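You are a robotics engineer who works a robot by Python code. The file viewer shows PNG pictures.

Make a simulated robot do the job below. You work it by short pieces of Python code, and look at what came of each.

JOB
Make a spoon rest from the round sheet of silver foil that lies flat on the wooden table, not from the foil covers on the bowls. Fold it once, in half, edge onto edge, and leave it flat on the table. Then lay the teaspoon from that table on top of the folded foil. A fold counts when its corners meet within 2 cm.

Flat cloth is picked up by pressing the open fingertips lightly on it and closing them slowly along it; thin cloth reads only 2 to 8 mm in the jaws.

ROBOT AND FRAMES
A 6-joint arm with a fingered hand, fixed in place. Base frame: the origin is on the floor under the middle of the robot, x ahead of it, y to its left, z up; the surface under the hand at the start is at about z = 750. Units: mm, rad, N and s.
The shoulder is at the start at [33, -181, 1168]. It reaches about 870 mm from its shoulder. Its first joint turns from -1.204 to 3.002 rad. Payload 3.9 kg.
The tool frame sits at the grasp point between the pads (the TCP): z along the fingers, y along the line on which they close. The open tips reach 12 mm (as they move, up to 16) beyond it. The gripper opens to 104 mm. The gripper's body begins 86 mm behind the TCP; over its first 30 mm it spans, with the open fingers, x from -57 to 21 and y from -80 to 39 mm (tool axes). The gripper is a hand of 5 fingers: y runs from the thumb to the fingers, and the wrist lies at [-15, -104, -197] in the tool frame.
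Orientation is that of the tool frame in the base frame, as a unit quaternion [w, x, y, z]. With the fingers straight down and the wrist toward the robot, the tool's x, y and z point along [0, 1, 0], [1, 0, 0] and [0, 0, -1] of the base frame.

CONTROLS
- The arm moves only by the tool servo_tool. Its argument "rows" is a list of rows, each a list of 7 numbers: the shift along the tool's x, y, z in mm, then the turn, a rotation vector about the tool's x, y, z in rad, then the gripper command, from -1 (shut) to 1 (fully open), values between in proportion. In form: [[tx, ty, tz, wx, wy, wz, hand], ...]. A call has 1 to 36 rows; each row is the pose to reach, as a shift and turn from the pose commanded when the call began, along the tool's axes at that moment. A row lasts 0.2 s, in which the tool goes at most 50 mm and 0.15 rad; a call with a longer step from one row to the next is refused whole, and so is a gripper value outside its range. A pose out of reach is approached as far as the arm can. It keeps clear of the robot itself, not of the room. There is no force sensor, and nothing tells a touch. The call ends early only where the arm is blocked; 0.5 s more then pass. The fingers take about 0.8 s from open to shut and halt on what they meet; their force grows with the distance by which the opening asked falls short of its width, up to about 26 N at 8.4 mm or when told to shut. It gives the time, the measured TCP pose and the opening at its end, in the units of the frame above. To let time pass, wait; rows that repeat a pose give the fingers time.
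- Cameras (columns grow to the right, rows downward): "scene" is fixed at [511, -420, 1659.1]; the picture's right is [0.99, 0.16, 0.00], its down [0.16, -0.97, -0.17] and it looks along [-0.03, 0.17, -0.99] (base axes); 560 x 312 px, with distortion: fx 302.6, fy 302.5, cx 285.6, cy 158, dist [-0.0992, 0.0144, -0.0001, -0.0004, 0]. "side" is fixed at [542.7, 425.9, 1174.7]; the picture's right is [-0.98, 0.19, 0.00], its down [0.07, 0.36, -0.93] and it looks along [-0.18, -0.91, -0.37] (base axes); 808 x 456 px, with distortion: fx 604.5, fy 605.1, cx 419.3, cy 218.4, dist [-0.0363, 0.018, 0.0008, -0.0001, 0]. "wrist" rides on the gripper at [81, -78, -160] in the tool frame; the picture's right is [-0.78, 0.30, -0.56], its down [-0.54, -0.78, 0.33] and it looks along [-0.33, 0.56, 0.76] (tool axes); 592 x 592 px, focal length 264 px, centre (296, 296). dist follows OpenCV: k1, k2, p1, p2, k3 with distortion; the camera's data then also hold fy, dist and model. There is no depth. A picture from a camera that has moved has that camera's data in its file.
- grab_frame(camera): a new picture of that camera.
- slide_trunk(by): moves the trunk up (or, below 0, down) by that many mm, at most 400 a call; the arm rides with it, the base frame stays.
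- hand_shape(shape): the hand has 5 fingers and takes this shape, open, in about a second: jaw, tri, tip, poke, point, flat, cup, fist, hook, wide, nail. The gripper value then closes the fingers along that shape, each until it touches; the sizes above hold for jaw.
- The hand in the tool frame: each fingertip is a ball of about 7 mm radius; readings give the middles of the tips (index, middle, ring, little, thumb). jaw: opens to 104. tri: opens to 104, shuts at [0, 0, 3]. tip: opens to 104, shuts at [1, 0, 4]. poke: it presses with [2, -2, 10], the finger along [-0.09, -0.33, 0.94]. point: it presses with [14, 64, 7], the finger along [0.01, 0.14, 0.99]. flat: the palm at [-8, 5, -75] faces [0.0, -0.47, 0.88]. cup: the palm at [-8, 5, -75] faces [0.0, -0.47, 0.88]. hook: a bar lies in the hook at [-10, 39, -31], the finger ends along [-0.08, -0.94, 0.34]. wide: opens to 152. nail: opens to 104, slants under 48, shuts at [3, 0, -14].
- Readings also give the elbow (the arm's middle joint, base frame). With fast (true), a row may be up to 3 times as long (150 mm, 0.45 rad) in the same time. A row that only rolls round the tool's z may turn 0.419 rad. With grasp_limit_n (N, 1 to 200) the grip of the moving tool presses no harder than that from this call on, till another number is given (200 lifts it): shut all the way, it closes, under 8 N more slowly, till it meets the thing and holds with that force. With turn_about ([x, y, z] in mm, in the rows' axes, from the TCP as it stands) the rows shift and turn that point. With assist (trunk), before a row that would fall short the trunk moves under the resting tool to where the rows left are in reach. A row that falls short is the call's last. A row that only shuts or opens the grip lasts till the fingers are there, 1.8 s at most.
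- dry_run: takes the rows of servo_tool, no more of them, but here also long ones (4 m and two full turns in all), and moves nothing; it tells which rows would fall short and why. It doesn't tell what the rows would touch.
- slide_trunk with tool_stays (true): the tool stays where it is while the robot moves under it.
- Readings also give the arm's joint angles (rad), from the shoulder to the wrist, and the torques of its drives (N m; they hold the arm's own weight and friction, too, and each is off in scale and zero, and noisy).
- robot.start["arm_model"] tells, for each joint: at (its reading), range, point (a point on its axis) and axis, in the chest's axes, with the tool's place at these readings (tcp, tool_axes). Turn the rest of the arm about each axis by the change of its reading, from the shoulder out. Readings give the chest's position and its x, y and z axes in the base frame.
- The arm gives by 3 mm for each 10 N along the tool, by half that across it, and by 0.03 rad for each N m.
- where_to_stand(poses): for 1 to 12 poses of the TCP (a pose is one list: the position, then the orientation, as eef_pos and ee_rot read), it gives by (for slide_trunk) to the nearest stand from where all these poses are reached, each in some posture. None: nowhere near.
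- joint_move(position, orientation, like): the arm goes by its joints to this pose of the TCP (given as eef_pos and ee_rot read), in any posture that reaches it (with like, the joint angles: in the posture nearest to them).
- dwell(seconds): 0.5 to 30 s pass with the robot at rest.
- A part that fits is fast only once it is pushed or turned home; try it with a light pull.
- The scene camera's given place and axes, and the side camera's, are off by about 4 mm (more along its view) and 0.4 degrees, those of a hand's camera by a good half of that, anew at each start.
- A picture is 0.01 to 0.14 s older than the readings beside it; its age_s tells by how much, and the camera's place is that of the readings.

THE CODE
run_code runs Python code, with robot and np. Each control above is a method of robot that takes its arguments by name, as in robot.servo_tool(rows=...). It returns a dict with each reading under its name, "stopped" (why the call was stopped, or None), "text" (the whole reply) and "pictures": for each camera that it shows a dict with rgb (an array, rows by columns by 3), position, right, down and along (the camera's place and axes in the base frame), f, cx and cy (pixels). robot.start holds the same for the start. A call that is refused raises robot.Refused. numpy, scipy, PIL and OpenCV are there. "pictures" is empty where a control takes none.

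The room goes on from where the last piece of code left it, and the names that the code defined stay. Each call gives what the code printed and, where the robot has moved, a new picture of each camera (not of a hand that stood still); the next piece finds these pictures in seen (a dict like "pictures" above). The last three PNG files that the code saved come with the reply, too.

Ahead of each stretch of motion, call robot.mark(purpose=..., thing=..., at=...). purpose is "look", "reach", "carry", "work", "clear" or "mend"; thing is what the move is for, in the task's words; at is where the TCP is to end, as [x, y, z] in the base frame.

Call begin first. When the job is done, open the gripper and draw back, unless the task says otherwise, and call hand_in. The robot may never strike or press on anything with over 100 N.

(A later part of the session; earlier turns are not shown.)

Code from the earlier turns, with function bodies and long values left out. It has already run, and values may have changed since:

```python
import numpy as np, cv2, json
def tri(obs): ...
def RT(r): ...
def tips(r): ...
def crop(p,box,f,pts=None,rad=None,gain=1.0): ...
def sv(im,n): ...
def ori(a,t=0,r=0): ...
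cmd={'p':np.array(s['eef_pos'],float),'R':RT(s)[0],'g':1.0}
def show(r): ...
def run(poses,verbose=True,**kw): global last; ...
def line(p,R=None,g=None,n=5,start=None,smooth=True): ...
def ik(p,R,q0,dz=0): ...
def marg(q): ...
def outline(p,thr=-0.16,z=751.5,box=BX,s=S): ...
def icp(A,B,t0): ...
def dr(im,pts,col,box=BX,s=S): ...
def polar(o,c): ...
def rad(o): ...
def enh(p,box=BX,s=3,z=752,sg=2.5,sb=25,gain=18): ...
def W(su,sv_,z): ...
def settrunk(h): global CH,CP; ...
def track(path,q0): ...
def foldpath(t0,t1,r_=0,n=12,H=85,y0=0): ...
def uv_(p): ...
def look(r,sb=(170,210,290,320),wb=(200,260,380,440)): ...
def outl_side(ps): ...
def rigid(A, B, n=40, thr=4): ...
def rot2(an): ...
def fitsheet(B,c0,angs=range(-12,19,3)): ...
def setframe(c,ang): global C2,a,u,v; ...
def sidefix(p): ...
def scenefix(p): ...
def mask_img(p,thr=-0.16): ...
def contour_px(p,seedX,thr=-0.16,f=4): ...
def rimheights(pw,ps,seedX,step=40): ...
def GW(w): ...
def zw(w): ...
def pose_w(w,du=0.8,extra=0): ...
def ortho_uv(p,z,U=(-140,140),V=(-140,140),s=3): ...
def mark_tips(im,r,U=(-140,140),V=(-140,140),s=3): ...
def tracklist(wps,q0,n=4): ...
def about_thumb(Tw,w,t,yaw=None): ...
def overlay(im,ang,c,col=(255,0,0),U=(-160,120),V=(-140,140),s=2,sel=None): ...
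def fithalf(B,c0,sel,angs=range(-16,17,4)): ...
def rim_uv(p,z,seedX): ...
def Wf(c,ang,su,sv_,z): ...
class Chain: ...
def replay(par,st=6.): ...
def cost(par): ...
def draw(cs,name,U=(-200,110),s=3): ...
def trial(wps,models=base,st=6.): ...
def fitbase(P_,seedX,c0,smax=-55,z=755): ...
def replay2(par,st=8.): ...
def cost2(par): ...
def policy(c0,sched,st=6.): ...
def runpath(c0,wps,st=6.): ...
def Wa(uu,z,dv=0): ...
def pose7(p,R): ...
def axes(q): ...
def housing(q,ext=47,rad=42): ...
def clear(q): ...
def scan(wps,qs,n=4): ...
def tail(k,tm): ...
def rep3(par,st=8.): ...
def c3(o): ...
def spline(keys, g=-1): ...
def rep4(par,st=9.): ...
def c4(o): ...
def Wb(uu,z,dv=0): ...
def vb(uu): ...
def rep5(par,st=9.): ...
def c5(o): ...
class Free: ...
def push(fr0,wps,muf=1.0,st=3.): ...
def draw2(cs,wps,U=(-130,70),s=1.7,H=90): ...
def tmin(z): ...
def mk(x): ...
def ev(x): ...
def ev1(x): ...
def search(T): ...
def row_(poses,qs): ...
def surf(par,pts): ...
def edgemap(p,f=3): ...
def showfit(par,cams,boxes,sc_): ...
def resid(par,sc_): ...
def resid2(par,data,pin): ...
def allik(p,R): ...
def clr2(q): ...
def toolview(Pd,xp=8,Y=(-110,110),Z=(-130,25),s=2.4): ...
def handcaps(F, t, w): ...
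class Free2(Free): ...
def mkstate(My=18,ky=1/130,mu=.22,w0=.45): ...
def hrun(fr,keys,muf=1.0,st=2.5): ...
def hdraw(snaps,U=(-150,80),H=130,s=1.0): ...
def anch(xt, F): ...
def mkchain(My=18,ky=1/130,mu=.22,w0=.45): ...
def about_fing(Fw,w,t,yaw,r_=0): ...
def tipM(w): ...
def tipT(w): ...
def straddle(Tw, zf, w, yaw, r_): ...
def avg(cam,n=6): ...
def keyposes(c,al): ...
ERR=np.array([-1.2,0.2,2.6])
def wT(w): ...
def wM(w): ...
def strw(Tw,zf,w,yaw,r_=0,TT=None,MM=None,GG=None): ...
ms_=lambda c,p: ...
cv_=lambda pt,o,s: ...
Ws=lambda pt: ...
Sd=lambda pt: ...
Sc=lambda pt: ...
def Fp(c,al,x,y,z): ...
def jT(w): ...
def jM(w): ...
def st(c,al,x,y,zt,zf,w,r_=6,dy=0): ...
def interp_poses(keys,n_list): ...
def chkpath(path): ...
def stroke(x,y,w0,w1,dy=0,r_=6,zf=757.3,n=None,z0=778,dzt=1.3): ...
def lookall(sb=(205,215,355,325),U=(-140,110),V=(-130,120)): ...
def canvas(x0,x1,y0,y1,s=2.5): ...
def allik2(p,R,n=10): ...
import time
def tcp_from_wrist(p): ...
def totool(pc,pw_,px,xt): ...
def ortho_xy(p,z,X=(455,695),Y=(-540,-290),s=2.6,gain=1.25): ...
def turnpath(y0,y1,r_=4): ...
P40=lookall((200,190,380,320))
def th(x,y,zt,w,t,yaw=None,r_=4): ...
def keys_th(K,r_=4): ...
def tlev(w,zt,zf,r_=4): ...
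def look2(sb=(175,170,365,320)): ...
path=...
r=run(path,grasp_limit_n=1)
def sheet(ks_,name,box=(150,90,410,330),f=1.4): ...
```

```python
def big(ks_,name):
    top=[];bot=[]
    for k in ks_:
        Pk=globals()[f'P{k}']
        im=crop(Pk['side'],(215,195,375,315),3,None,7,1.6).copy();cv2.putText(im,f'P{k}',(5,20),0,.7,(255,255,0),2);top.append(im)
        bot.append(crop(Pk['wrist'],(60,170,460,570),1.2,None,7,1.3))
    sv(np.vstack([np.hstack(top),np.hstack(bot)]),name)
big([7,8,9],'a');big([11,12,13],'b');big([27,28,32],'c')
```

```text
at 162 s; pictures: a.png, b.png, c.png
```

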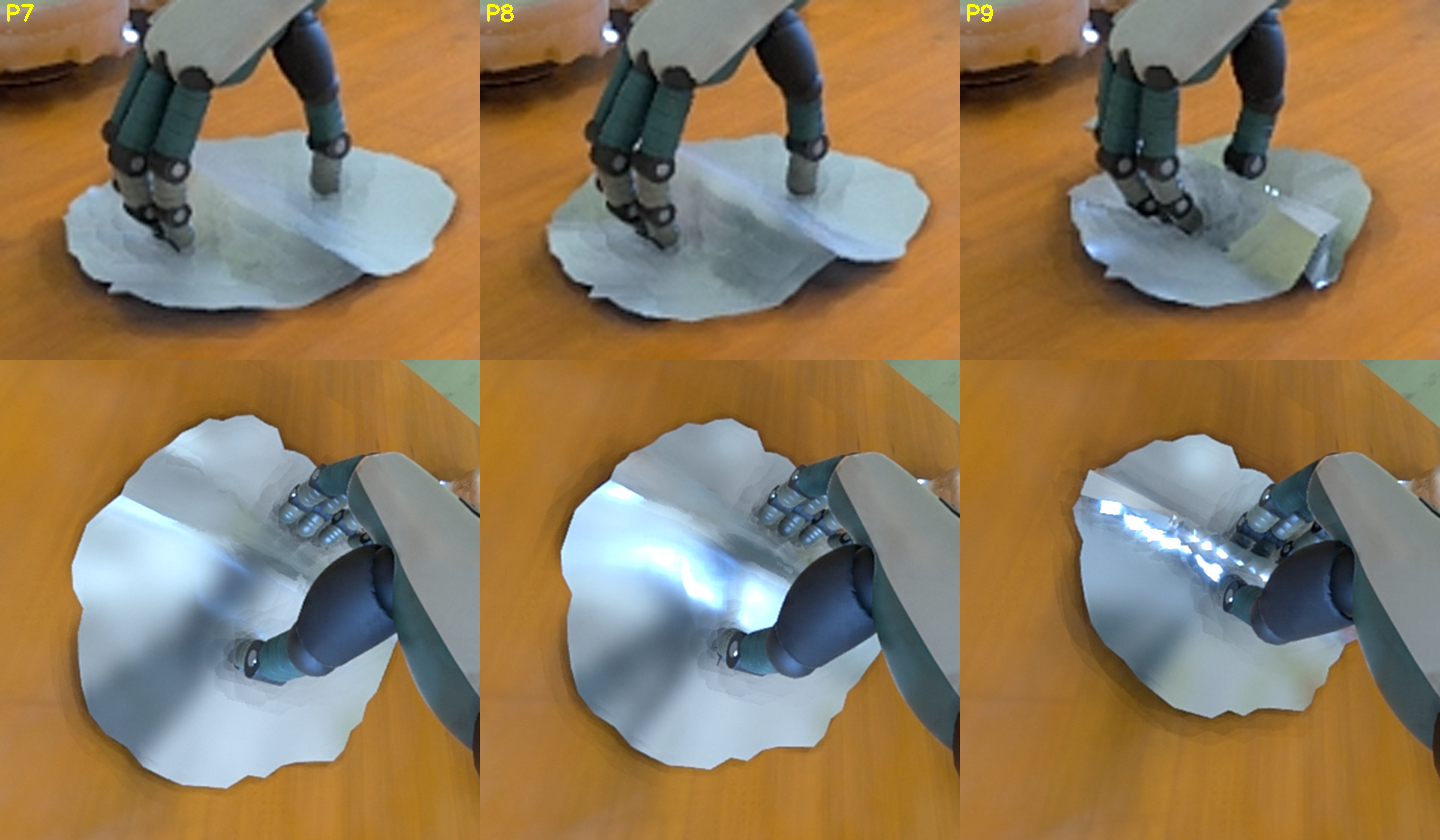

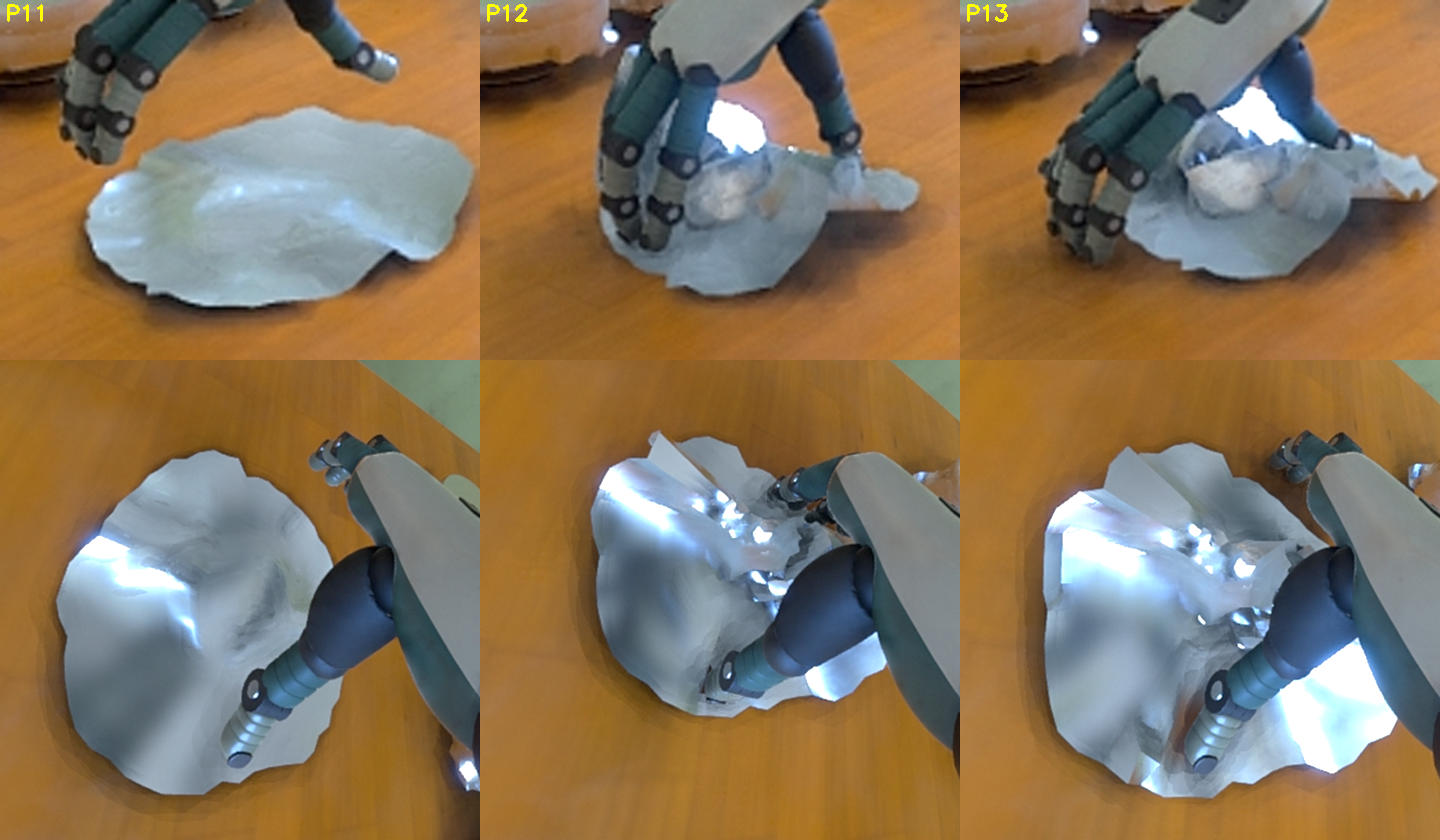

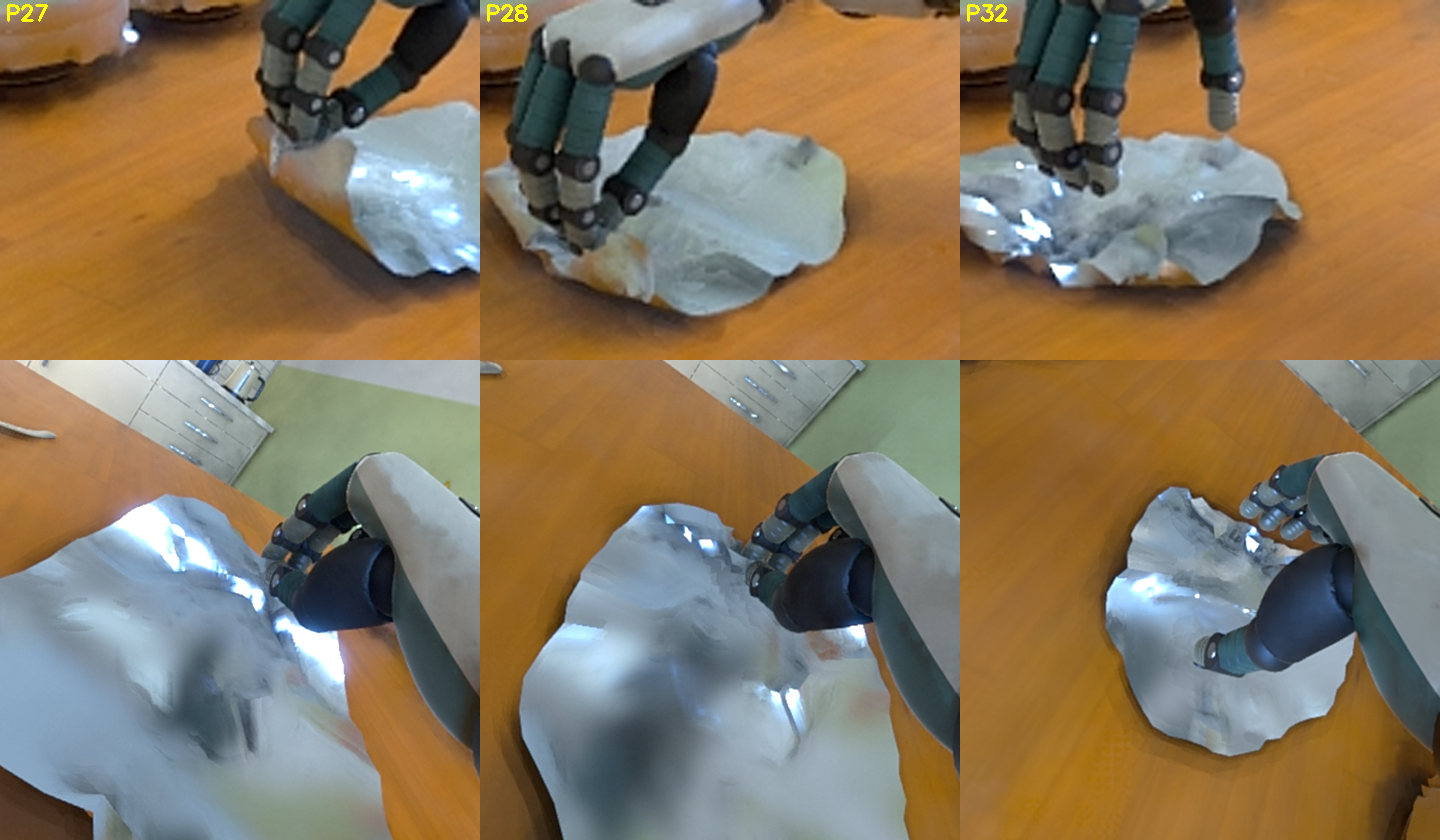

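```python
sv(crop(P40['wrist'],(110,85,290,175),6,None,7,1.4),'a')
ps=sidefix(avg('side',8))
sv(crop(ps,(295,305,415,360),9,None,7,1.6),'b')
t0=time.time()
for h in (-55,-95,-135,-175):
    settrunk(h);print('trunk',h)
    for yaw in (104,92,-76):
        o=[]
        for t,r_ in ((0,5),(0,-5),(12,5),(-12,0)):
            S=allik2([500,-223,766],ori(yaw,t,r_),6)
            o.append(f't{t} r{r_}:'+','.join(f'q1={q[0]:.1f} {min(clr2(q)):.0f}/m{marg(q):.2f}' for q in S))
        print(yaw,' | '.join(o))
settrunk(-95);print(time.time()-t0)
```

```text
trunk -55
104 t0 r5: | t0 r-5:q1=0.7 53/m0.06 | t12 r5: | t-12 r0:q1=0.8 67/m0.00
92 t0 r5:q1=0.7 59/m0.05 | t0 r-5:q1=0.6 47/m0.19 | t12 r5: | t-12 r0:q1=0.7 55/m0.16,q1=-1.0 125/m0.00
-76 t0 r5:q1=0.5 4/m0.07 | t0 r-5:q1=0.6 15/m0.09 | t12 r5:q1=0.5 3/m0.10 | t-12 r0:q1=0.5 9/m0.01
trunk -95
104 t0 r5: | t0 r-5:q1=-0.8 149/m0.01 | t12 r5: | t-12 r0:q1=-0.9 122/m0.00
92 t0 r5: | t0 r-5:q1=0.7 13/m0.12,q1=-0.7 146/m0.06 | t12 r5: | t-12 r0:q1=0.7 17/m0.12,q1=-0.8 120/m0.08
-76 t0 r5:q1=0.6 -30/m0.04 | t0 r-5:q1=0.7 -21/m0.07 | t12 r5: | t-12 r0:
trunk -135
104 t0 r5: | t0 r-5:q1=-0.6 145/m0.06 | t12 r5: | t-12 r0:q1=-0.7 118/m0.06
92 t0 r5:q1=-0.6 143/m0.03 | t0 r-5:q1=0.8 -19/m0.06,q1=-0.5 141/m0.13 | t12 r5: | t-12 r0:q1=0.8 -16/m0.08,q1=-0.6 114/m0.15
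-76 t0 r5:q1=0.7 -62/m0.02 | t0 r-5:q1=0.8 -53/m0.02 | t12 r5: | t-12 r0:
trunk -175
104 t0 r5:q1=-0.5 144/m0.00 | t0 r-5:q1=-0.4 141/m0.11 | t12 r5: | t-12 r0:q1=-0.5 114/m0.11
92 t0 r5:q1=-0.4 140/m0.08 | t0 r-5:q1=0.9 -47/m0.00,q1=-0.4 137/m0.19 | t12 r5: | t-12 r0:q1=0.9 -47/m0.04,q1=-0.5 109/m0.22
-76 t0 r5:q1=0.8 -90/m0.00 | t0 r-5: | t12 r5: | t-12 r0:
18.938950777053833
at 162 s; pictures: a.png, b.png
```

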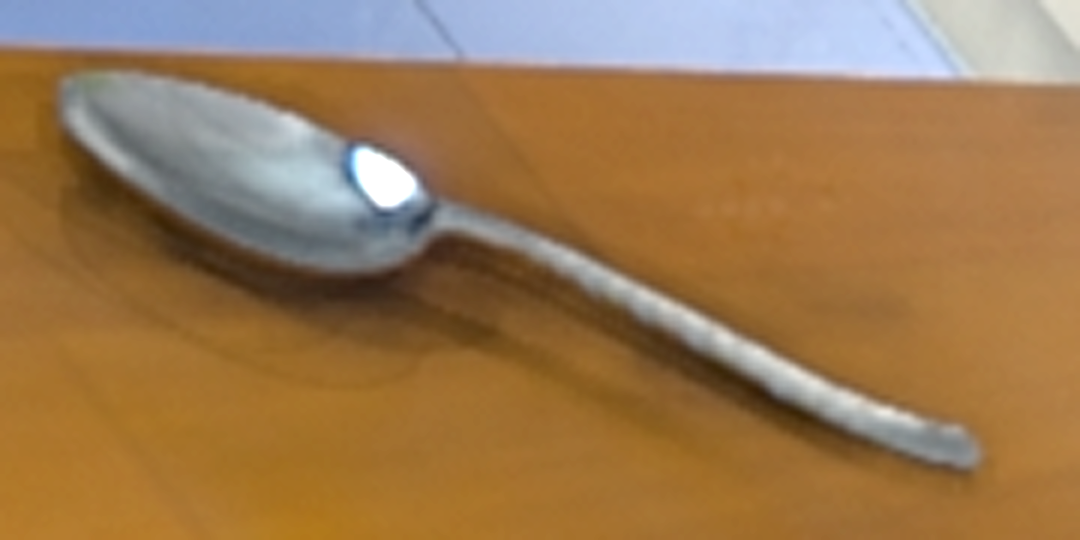

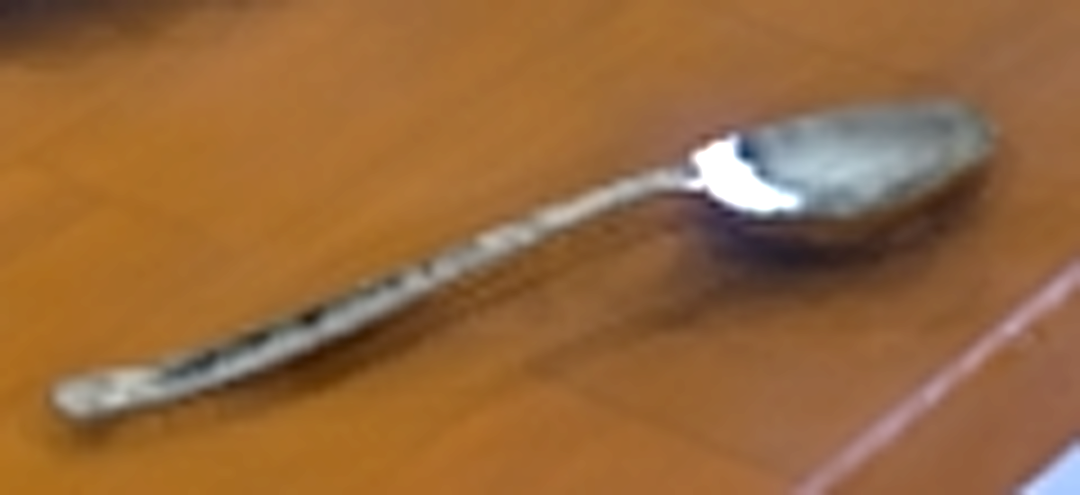

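```python
Ls=np.array([(55,398),(130,390),(220,360),(320,315),(420,272),(520,235),(600,200),(680,178)])/9-.5+[295,305]
Lw=np.array([(985,456),(900,425),(800,385),(700,335),(600,280),(520,238),(445,212),(400,205)])/6-.5+[110,85]
def densify(L,n=40): return np.vstack([np.linspace(p,q,n,endpoint=False) for p,q in zip(L[:-1],L[1:])])
Dw=densify(Lw);SP=[]
for px in Ls:
    res=[tri([(ps,[px]),(P40['wrist'],[q])]) for q in Dw];i=int(np.argmin([sum(x[1]) for x in res]));print(res[i]);SP.append(res[i][0])
print('tip',tri([(ps,[np.array((992,135))/9-.5+[295,305]]),(P40['wrist'],[np.array((60,95))/6-.5+[110,85]])]))
pc=scenefix(avg('scene',8))
sv(np.vstack([ortho_xy(pc,760,(410,590),(-265,-185),5),ortho_xy(robot.start['pictures']['wrist'],760,(410,590),(-265,-185),5)]),'a')
```

```text
(array([ 566.35, -206.84,  753.07]), [0.1, 0.1])
(array([ 556.28, -207.91,  752.34]), [0.0, 0.0])
(array([ 544.08, -211.5 ,  753.24]), [0.1, 0.1])
(array([ 530.12, -216.68,  755.36]), [0.0, 0.0])
(array([ 516.03, -220.82,  757.92]), [0.0, 0.0])
(array([ 501.78, -223.82,  760.32]), [0.0, 0.0])
(array([ 490.35, -227.01,  762.63]), [0.1, 0.1])
(array([ 478.74, -229.78,  763.15]), [0.0, 0.0])
tip (array([ 431.8 , -239.98,  758.93]), [0.9, 0.9])
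at 162 s; pictures: a.png
```

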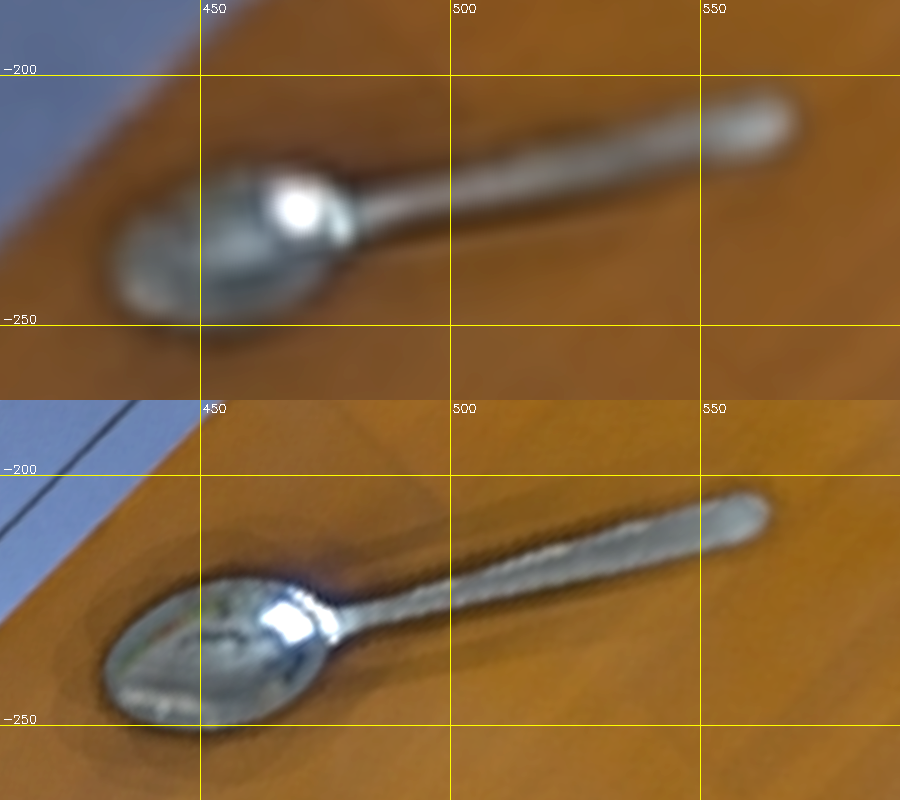

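```python
def lowik(p,R,seed=(0.8,0.8,0,1.0,-2.0,1.5,1.6)):
    q,e=ik(np.array(p,float),R,np.array(seed));return q,e
t0=time.time()
for h in (-20,-45,-70,-95):
    settrunk(h);print('trunk',h)
    for nm,p,R in [('g104,0,-5',[497,-224,764],ori(104,0,-5)),('g100,-8,-3',[497,-224,764],ori(100,-8,-3)),('g96,-8,0',[497,-224,764],ori(96,-8,0)),('g96,0,-3',[497,-224,764],ori(96,0,-3)),
                   ('p80,-8,-3',[460,-420,768],ori(80,-8,-3)),('p70,0,-3',[460,-410,768],ori(70,0,-3)),('rim',W(100,0,790),ori(25,0,4)),('rim10',W(100,0,790),ori(25,10,4)),('mid',W(0,0,880),ori(25,-20,4)),('land',W(-70,0,775),ori(25,-30,4))]:
        q,e=lowik(p,R);print('  ',nm,q,round(e,1),round(marg(q),2),np.round(clr2(q)))
settrunk(-95);print(time.time()-t0)
```

```text
trunk -20
   g104,0,-5 [ 0.65  0.42  0.    1.17 -2.12  1.88  1.3 ] 0.0 0.13 [132.  87.]
   g100,-8,-3 [ 0.67  0.44  0.    1.05 -2.    1.86  1.32] 0.0 0.15 [110.  91.]
   g96,-8,0 [ 0.67  0.44  0.    1.05 -2.    1.85  1.39] 0.0 0.16 [109.  92.]
   g96,0,-3 [ 0.63  0.43  0.    1.2  -2.1   1.83  1.44] 0.0 0.18 [132.  84.]
   p80,-8,-3 [ 0.56  0.82  0.    0.84 -1.66  1.7   1.24] 0.0 0.3 [114. 130.]
   p70,0,-3 [ 0.43  0.86  0.    1.11 -1.69  1.53  1.54] 0.0 0.48 [136. 134.]
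   rim [ 1.12  0.49  0.    0.39 -2.3   1.13  2.11] 0.0 0.35 [160. 180.]
   rim10 [ 1.34  0.45  0.    0.07 -2.54  1.09  2.11] 6.5 0.04 [185. 228.]
   mid [ 0.55  0.86  0.    1.17 -1.6   1.06  2.26] 0.0 0.75 [193. 146.]
   land [ 0.16  0.85  0.    1.12 -1.    0.81  1.67] 0.0 1.08 [46. 92.]
trunk -45
   g104,0,-5 [ 0.68  0.44  0.    1.26 -2.08  1.93  1.37] 0.0 0.08 [132.  62.]
   g100,-8,-3 [ 0.69  0.46  0.    1.15 -1.95  1.9   1.4 ] 0.0 0.11 [109.  65.]
   g96,-8,0 [ 0.69  0.46  0.    1.14 -1.95  1.89  1.48] 0.0 0.12 [109.  66.]
   g96,0,-3 [ 0.66  0.46  0.    1.29 -2.06  1.87  1.51] 0.0 0.13 [132.  59.]
   p80,-8,-3 [ 0.55  0.87  0.    0.94 -1.59  1.72  1.32] 0.0 0.29 [114. 116.]
   p70,0,-3 [ 0.43  0.92  0.    1.19 -1.62  1.54  1.6 ] 0.0 0.47 [136. 120.]
   rim [ 1.09  0.52  0.    0.58 -2.3   1.24  2.21] 0.0 0.55 [162. 153.]
   rim10 [ 1.31  0.47  0.    0.29 -2.54  1.25  2.2 ] 0.0 0.26 [186. 197.]
   mid [ 0.57  0.91  0.    1.23 -1.58  1.07  2.33] 0.0 0.68 [195. 131.]
   land [ 0.11  0.94  0.    1.22 -0.93  0.76  1.72] 0.0 1.19 [46. 88.]
trunk -70
   g104,0,-5 [ 0.72  0.47  0.    1.33 -2.03  1.97  1.44] 0.0 0.03 [132.  38.]
   g100,-8,-3 [ 0.72  0.49  0.    1.24 -1.9   1.93  1.48] 0.0 0.07 [109.  41.]
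   g96,-8,0 [ 0.72  0.49  0.    1.23 -1.9   1.93  1.55] 0.0 0.08 [108.  42.]
   g96,0,-3 [ 0.7   0.48  0.    1.36 -2.01  1.92  1.59] 0.0 0.09 [132.  36.]
   p80,-8,-3 [ 0.55  0.93  0.    1.03 -1.52  1.73  1.38] 0.0 0.28 [113. 102.]
   p70,0,-3 [ 0.43  0.99  0.    1.26 -1.56  1.54  1.66] 0.0 0.47 [137. 108.]
   rim [ 1.1   0.54  0.    0.72 -2.29  1.32  2.29] 0.0 0.57 [164. 128.]
   rim10 [ 1.26  0.49  0.    0.52 -2.52  1.39  2.29] 0.0 0.34 [187. 165.]
   mid [ 0.61  0.97  0.    1.29 -1.56  1.09  2.39] 0.0 0.61 [197. 117.]
   land [ 0.06  1.04  0.    1.33 -0.83  0.69  1.74] 0.0 1.19 [46. 90.]
trunk -95
   g104,0,-5 [ 0.76  0.49  0.    1.4  -1.97  2.01  1.52] 1.5 0.0 [131.  16.]
   g100,-8,-3 [ 0.76  0.51  0.    1.31 -1.85  1.97  1.56] 0.0 0.04 [109.  18.]
   g96,-8,0 [ 0.76  0.51  0.    1.3  -1.85  1.96  1.63] 0.0 0.05 [108.  19.]
   g96,0,-3 [ 0.74  0.51  0.    1.43 -1.97  1.96  1.66] 0.0 0.05 [133.  14.]
   p80,-8,-3 [ 0.56  0.99  0.    1.11 -1.45  1.73  1.44] 0.0 0.28 [113.  87.]
   p70,0,-3 [ 0.44  1.06  0.    1.32 -1.48  1.53  1.71] 0.0 0.47 [137.  98.]
   rim [ 1.12  0.57  0.    0.82 -2.29  1.39  2.35] 0.0 0.58 [165. 101.]
   rim10 [ 1.27  0.51  0.    0.65 -2.51  1.48  2.35] 0.0 0.35 [188. 134.]
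   mid [ 0.64  1.02  0.    1.33 -1.54  1.11  2.45] 0.0 0.56 [200. 104.]
   land [-0.04  1.18  0.    1.44 -0.63  0.6   1.69] 0.0 1.08 [ 46. 101.]
1.772181749343872
at 162 s; pictures: none, as the robot has not moved
```

```python
path=[th(0,2,764,116,-2),th(1,2,774,122,-3)]
robot.mark(purpose='clear',thing='round sheet of silver foil',at=(path[-1][0]+[0,0,65]).tolist())
r=run(path,verbose=False,grasp_limit_n=200)
p_before=np.array(r['eef_pos'])
r=robot.slide_trunk(by=65);show(r);print(r['trunk travel left (down, up)'])
cmd['p']=cmd['p']+[0,0,65];settrunk(-30);last=r
print(np.array(r['eef_pos'])-cmd['p'],(RT(r)[0]*cmd['R'].inv()).as_rotvec())
P46=lookall((190,190,380,320),U=(-115,135),V=(-125,125))
```

```text
t 164.7 stopped None pos [ 647.1 -372.2  837.4] err [-1.01 -0.97 65.37] roterr(deg) [0.08 0.3  0.01] w 117.7
 tips tool [[6.1, 67.0, -0.6], [-11.9, 68.0, -1.0], [-27.2, 69.5, -4.7], [-43.4, 66.0, -25.2], [1.1, -68.1, -2.9]]
 tips world [[705.2, -338.5, 841.7], [713.7, -354.3, 840.8], [721.5, -367.8, 843.4], [725.0, -385.7, 862.5], [584.9, -400.2, 837.1]]
 q [0.949, 0.595, 0.0, 0.834, -2.192, 1.314, 2.307] tau [16.73, 6.19, -0.39, 7.31, 1.63, -0.4, -0.07]
[-245.0, 212.0]
[-1.01 -0.97  0.37] [0.   0.01 0.  ]
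at 165 s; pictures: scene, wrist, side, a.png, c.png
```

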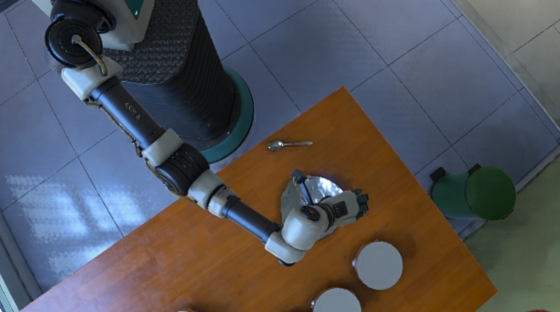

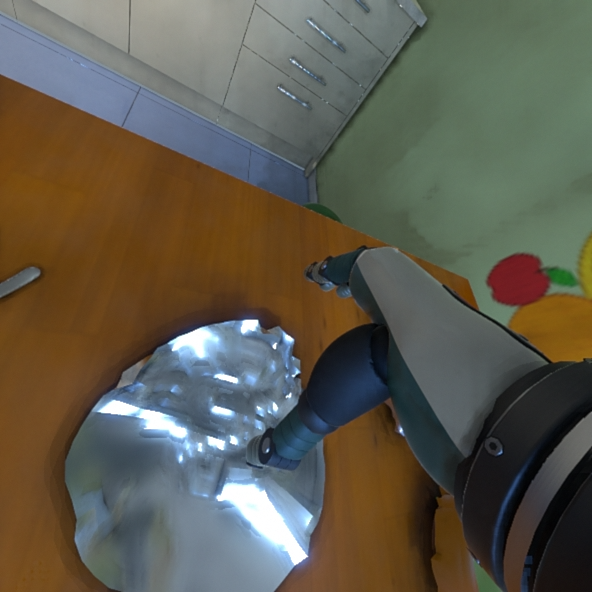

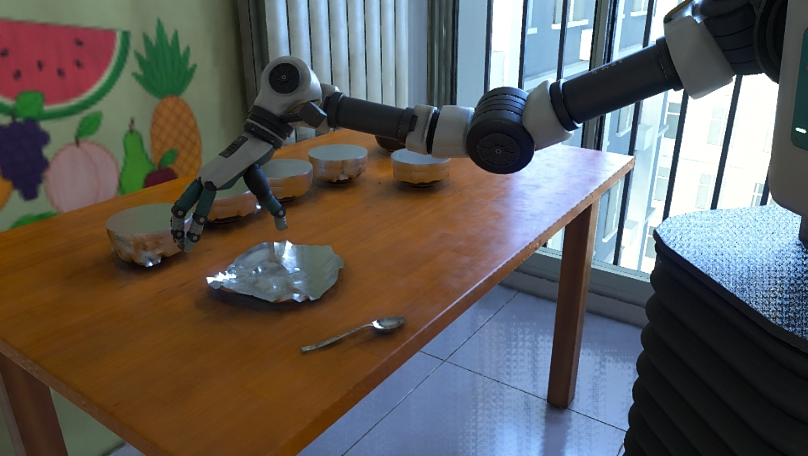

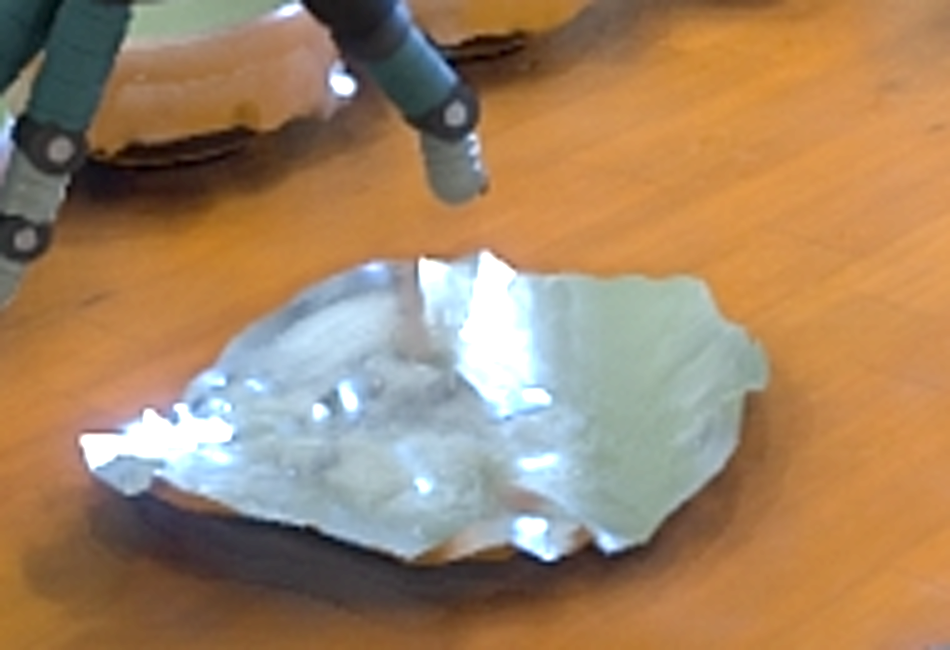

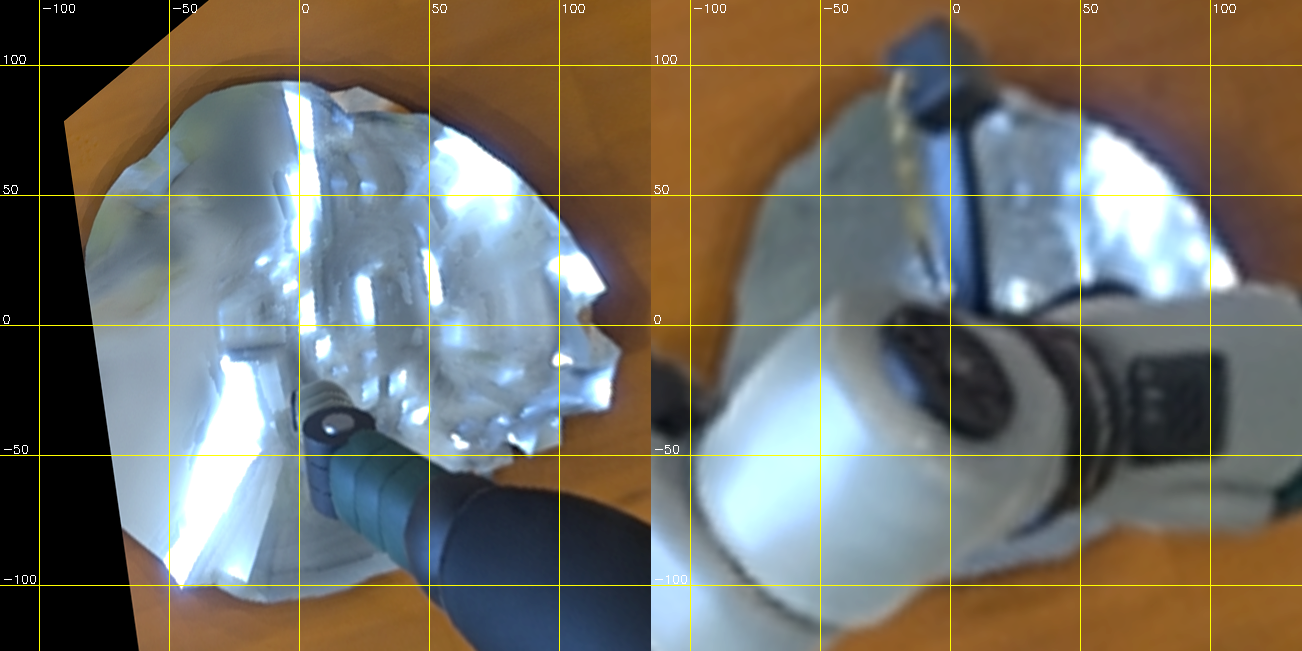

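```python
Rg=ori(100,-4,-2);Pg=np.array([494.5,-225.8,764.])
path=line(Pg+[0,0,30],Rg,GW(24),n=15)
q=np.array(last['joint angles'])
for i,(p,R,g) in enumerate(path+[(Pg,Rg,0)]):
    q,e=ik(p,R,q)
    if i%3==0: print(i,q,round(e,1),round(marg(q),2),np.round(clr2(q)))
if chkpath(path):
    robot.mark(purpose='reach',thing='teaspoon',at=Pg.tolist())
    r=run(path,grasp_limit_n=200)
    P47={c:avg(c,3) for c in ('side','wrist','scene')}
    sv(crop(P47['wrist'],(150,200,420,470),4,None,7,1.3),'a')
    sv(np.vstack([ortho_xy(P47['wrist'],z,(410,590),(-265,-185),5) for z in (759,762)]),'b')
    sv(np.hstack([ortho_uv(P47['wrist'],765,(-115,135),(-125,125),2.6),ortho_uv(scenefix(P47['scene']),765,(-115,135),(-125,125),2.6)]),'c')
```

```text
0 [ 0.96  0.6   0.    0.83 -2.18  1.31  2.28] 0.0 0.68 [202. 157.]
3 [ 0.89  0.6   0.    0.9  -2.09  1.4   2.13] 0.0 0.6 [190. 143.]
6 [ 0.81  0.58  0.    1.   -1.99  1.57  1.88] 0.0 0.44 [174. 124.]
9 [ 0.75  0.53  0.    1.1  -1.97  1.76  1.65] 0.0 0.25 [160. 105.]
12 [ 0.71  0.47  0.    1.18 -2.    1.91  1.49] 0.0 0.1 [152.  90.]
15 [ 0.67  0.44  0.    1.15 -2.04  1.89  1.38] 0.0 0.12 [121.  79.]
15 step 22 0.13 clear [157.0, 143.0, 124.0, 105.0, 90.0, 86.0] every row is in reach
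t 168.2 stopped None pos [ 492.8 -227.3  796. ] err [-1.7 -1.5  2. ] roterr(deg) [0.17 0.28 0.08] w 23.9
 tips tool [[6.0, 16.6, 3.6], [-11.4, 19.9, 3.6], [-26.4, 20.2, 0.0], [-42.5, 21.4, -11.8], [0.5, -17.4, 2.0]]
 tips world [[484.1, -211.8, 793.4], [500.6, -205.5, 794.2], [515.3, -202.9, 798.3], [530.7, -199.9, 810.6], [495.4, -244.3, 792.7]]
 q [0.691, 0.454, 0.0, 1.201, -2.012, 1.944, 1.454] tau [15.52, 4.44, -0.28, 5.88, 1.56, 0.05, -0.09]
at 168 s; pictures: scene, wrist, side, a.png, b.png, c.png
```

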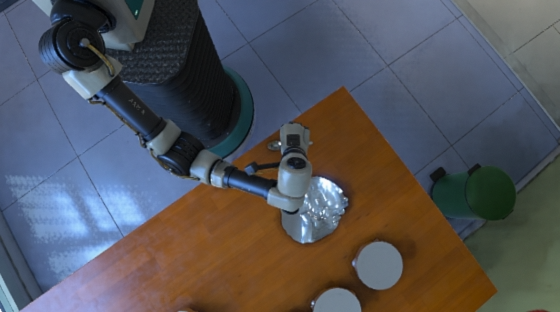

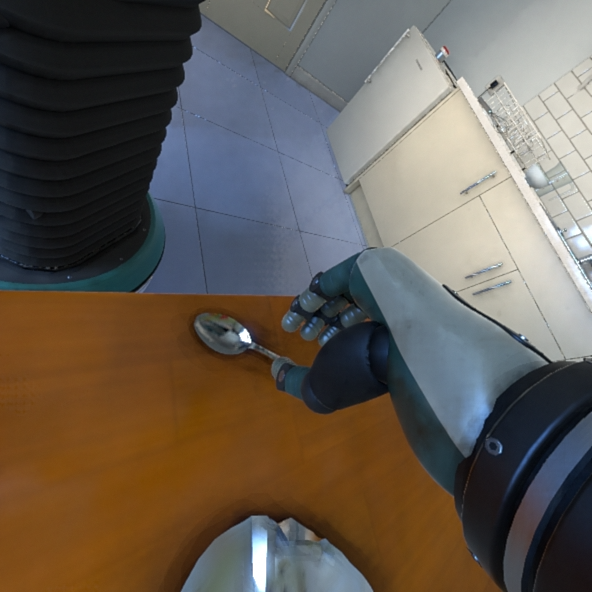

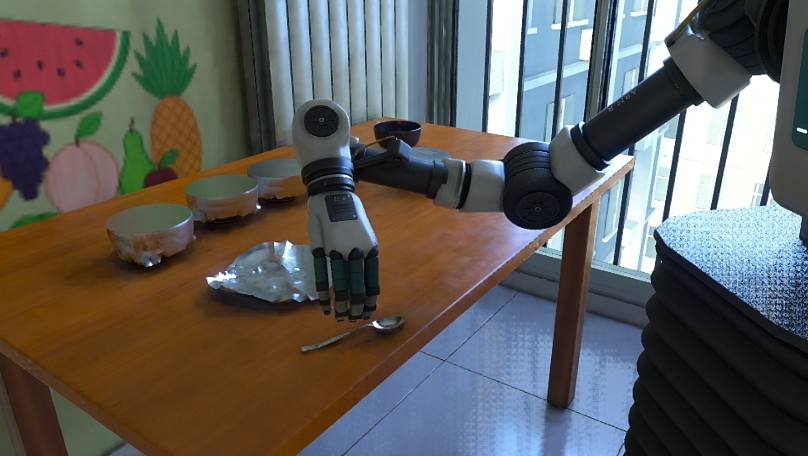

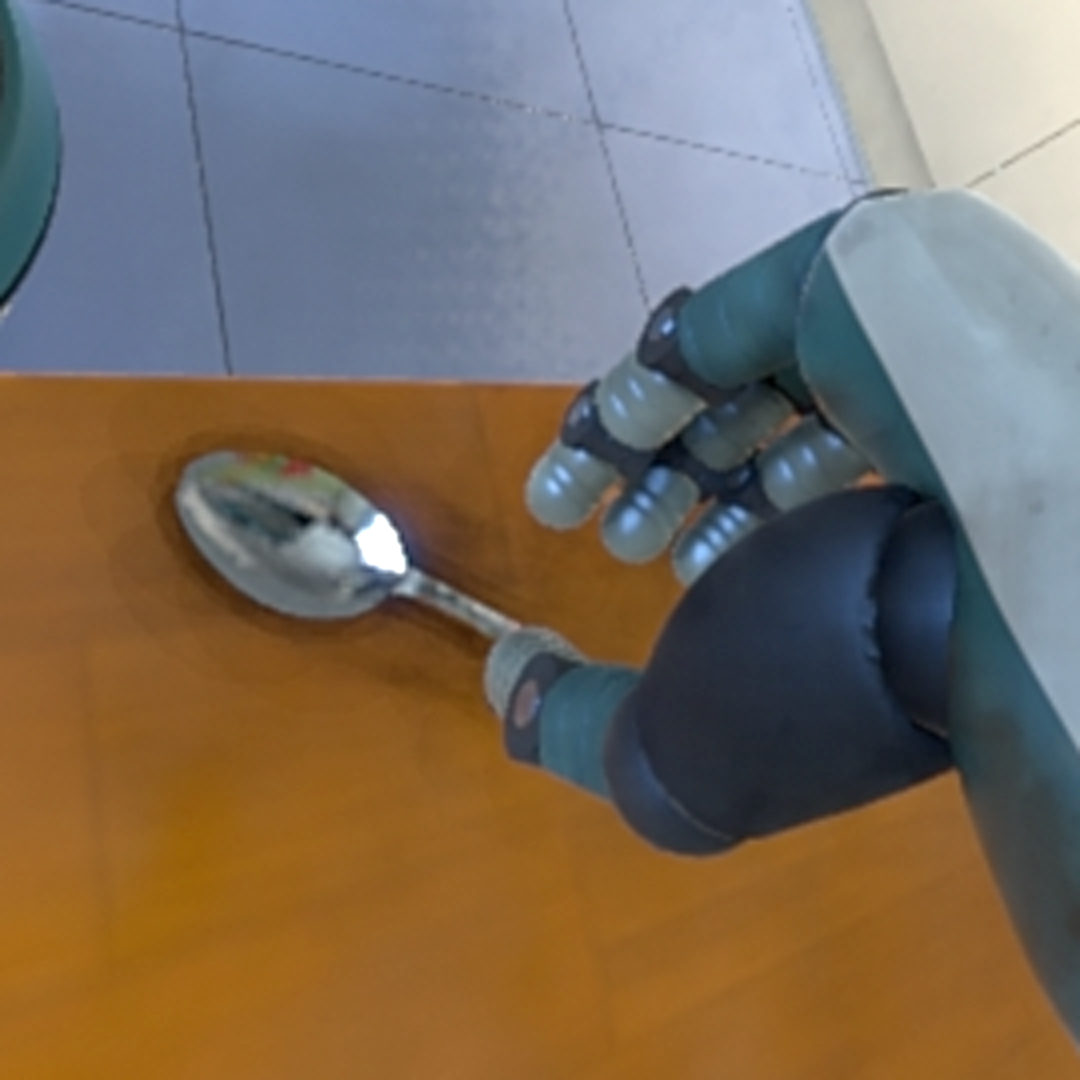

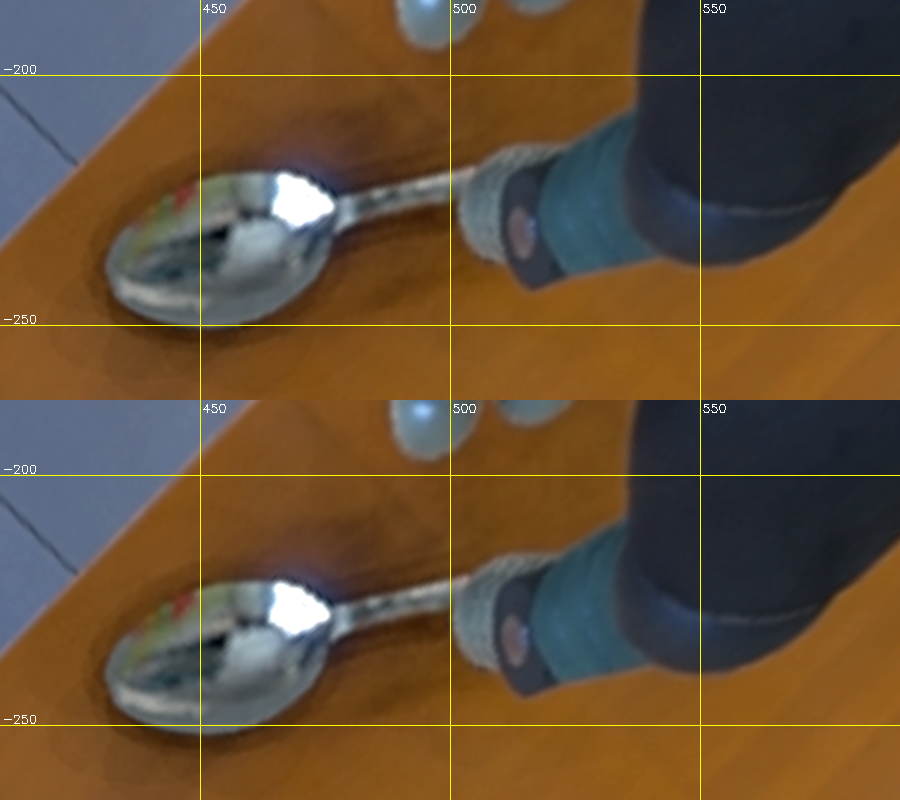

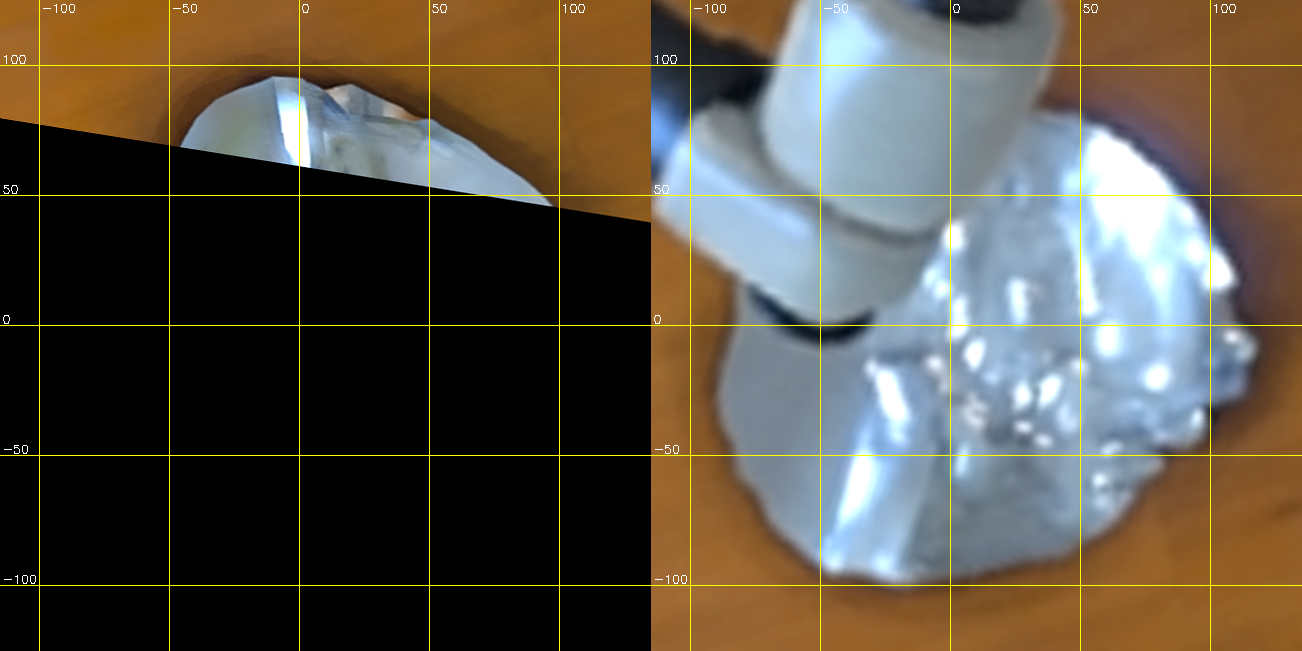

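```python
Pg=np.array([497.5,-223.6,761.0])
path=line(Pg,Rg,GW(24),n=4)
r=run(path,verbose=True,grasp_limit_n=200)
if abs(r['eef_pos'][2]-763)<1.6:
    r=run([(Pg,Rg,-1)],grasp_limit_n=10)
P48={c:avg(c,3) for c in ('side','wrist')}
sv(crop(P48['wrist'],(150,200,420,470),4,None,7,1.3),'a')
sv(crop(P48['side'],(290,280,420,365),8,None,7,1.7),'b')
```

```text
t 169.3 stopped None pos [ 495.2 -224.3  763.5] err [-2.3 -0.7  2.5] roterr(deg) [0.17 0.28 0.08] w 24.9
 tips tool [[5.2, 19.0, 3.0], [-10.9, 19.2, 3.6], [-26.4, 20.2, 0.0], [-42.5, 21.4, -11.8], [0.0, -19.9, 2.8]]
 tips world [[486.8, -206.3, 761.7], [502.6, -203.3, 761.7], [517.7, -199.9, 765.8], [533.1, -196.9, 778.1], [498.7, -243.6, 759.2]]
 q [0.667, 0.433, 0.0, 1.145, -2.049, 1.894, 1.388] tau [13.67, 3.75, -0.34, 5.33, 1.18, -0.19, -0.17]
t 171.3 stopped None pos [ 495.9 -224.7  763.2] err [-1.6 -1.1  2.2] roterr(deg) [0.3  0.18 0.07] w 0.9
 tips tool [[5.9, 7.1, 4.3], [-10.6, 6.2, 3.5], [-27.5, 0.0, -0.2], [-42.1, 2.4, -13.1], [-0.1, -9.0, 3.1]]
 tips world [[488.9, -218.4, 759.3], [505.3, -216.5, 760.5], [523.0, -220.0, 764.3], [536.7, -216.1, 777.8], [497.6, -233.3, 759.4]]
 q [0.665, 0.433, 0.0, 1.145, -2.051, 1.89, 1.384] tau [13.43, 4.82, -0.4, 5.7, 1.15, 0.11, -0.03]
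at 171 s; pictures: scene, wrist, side, a.png, b.png
```

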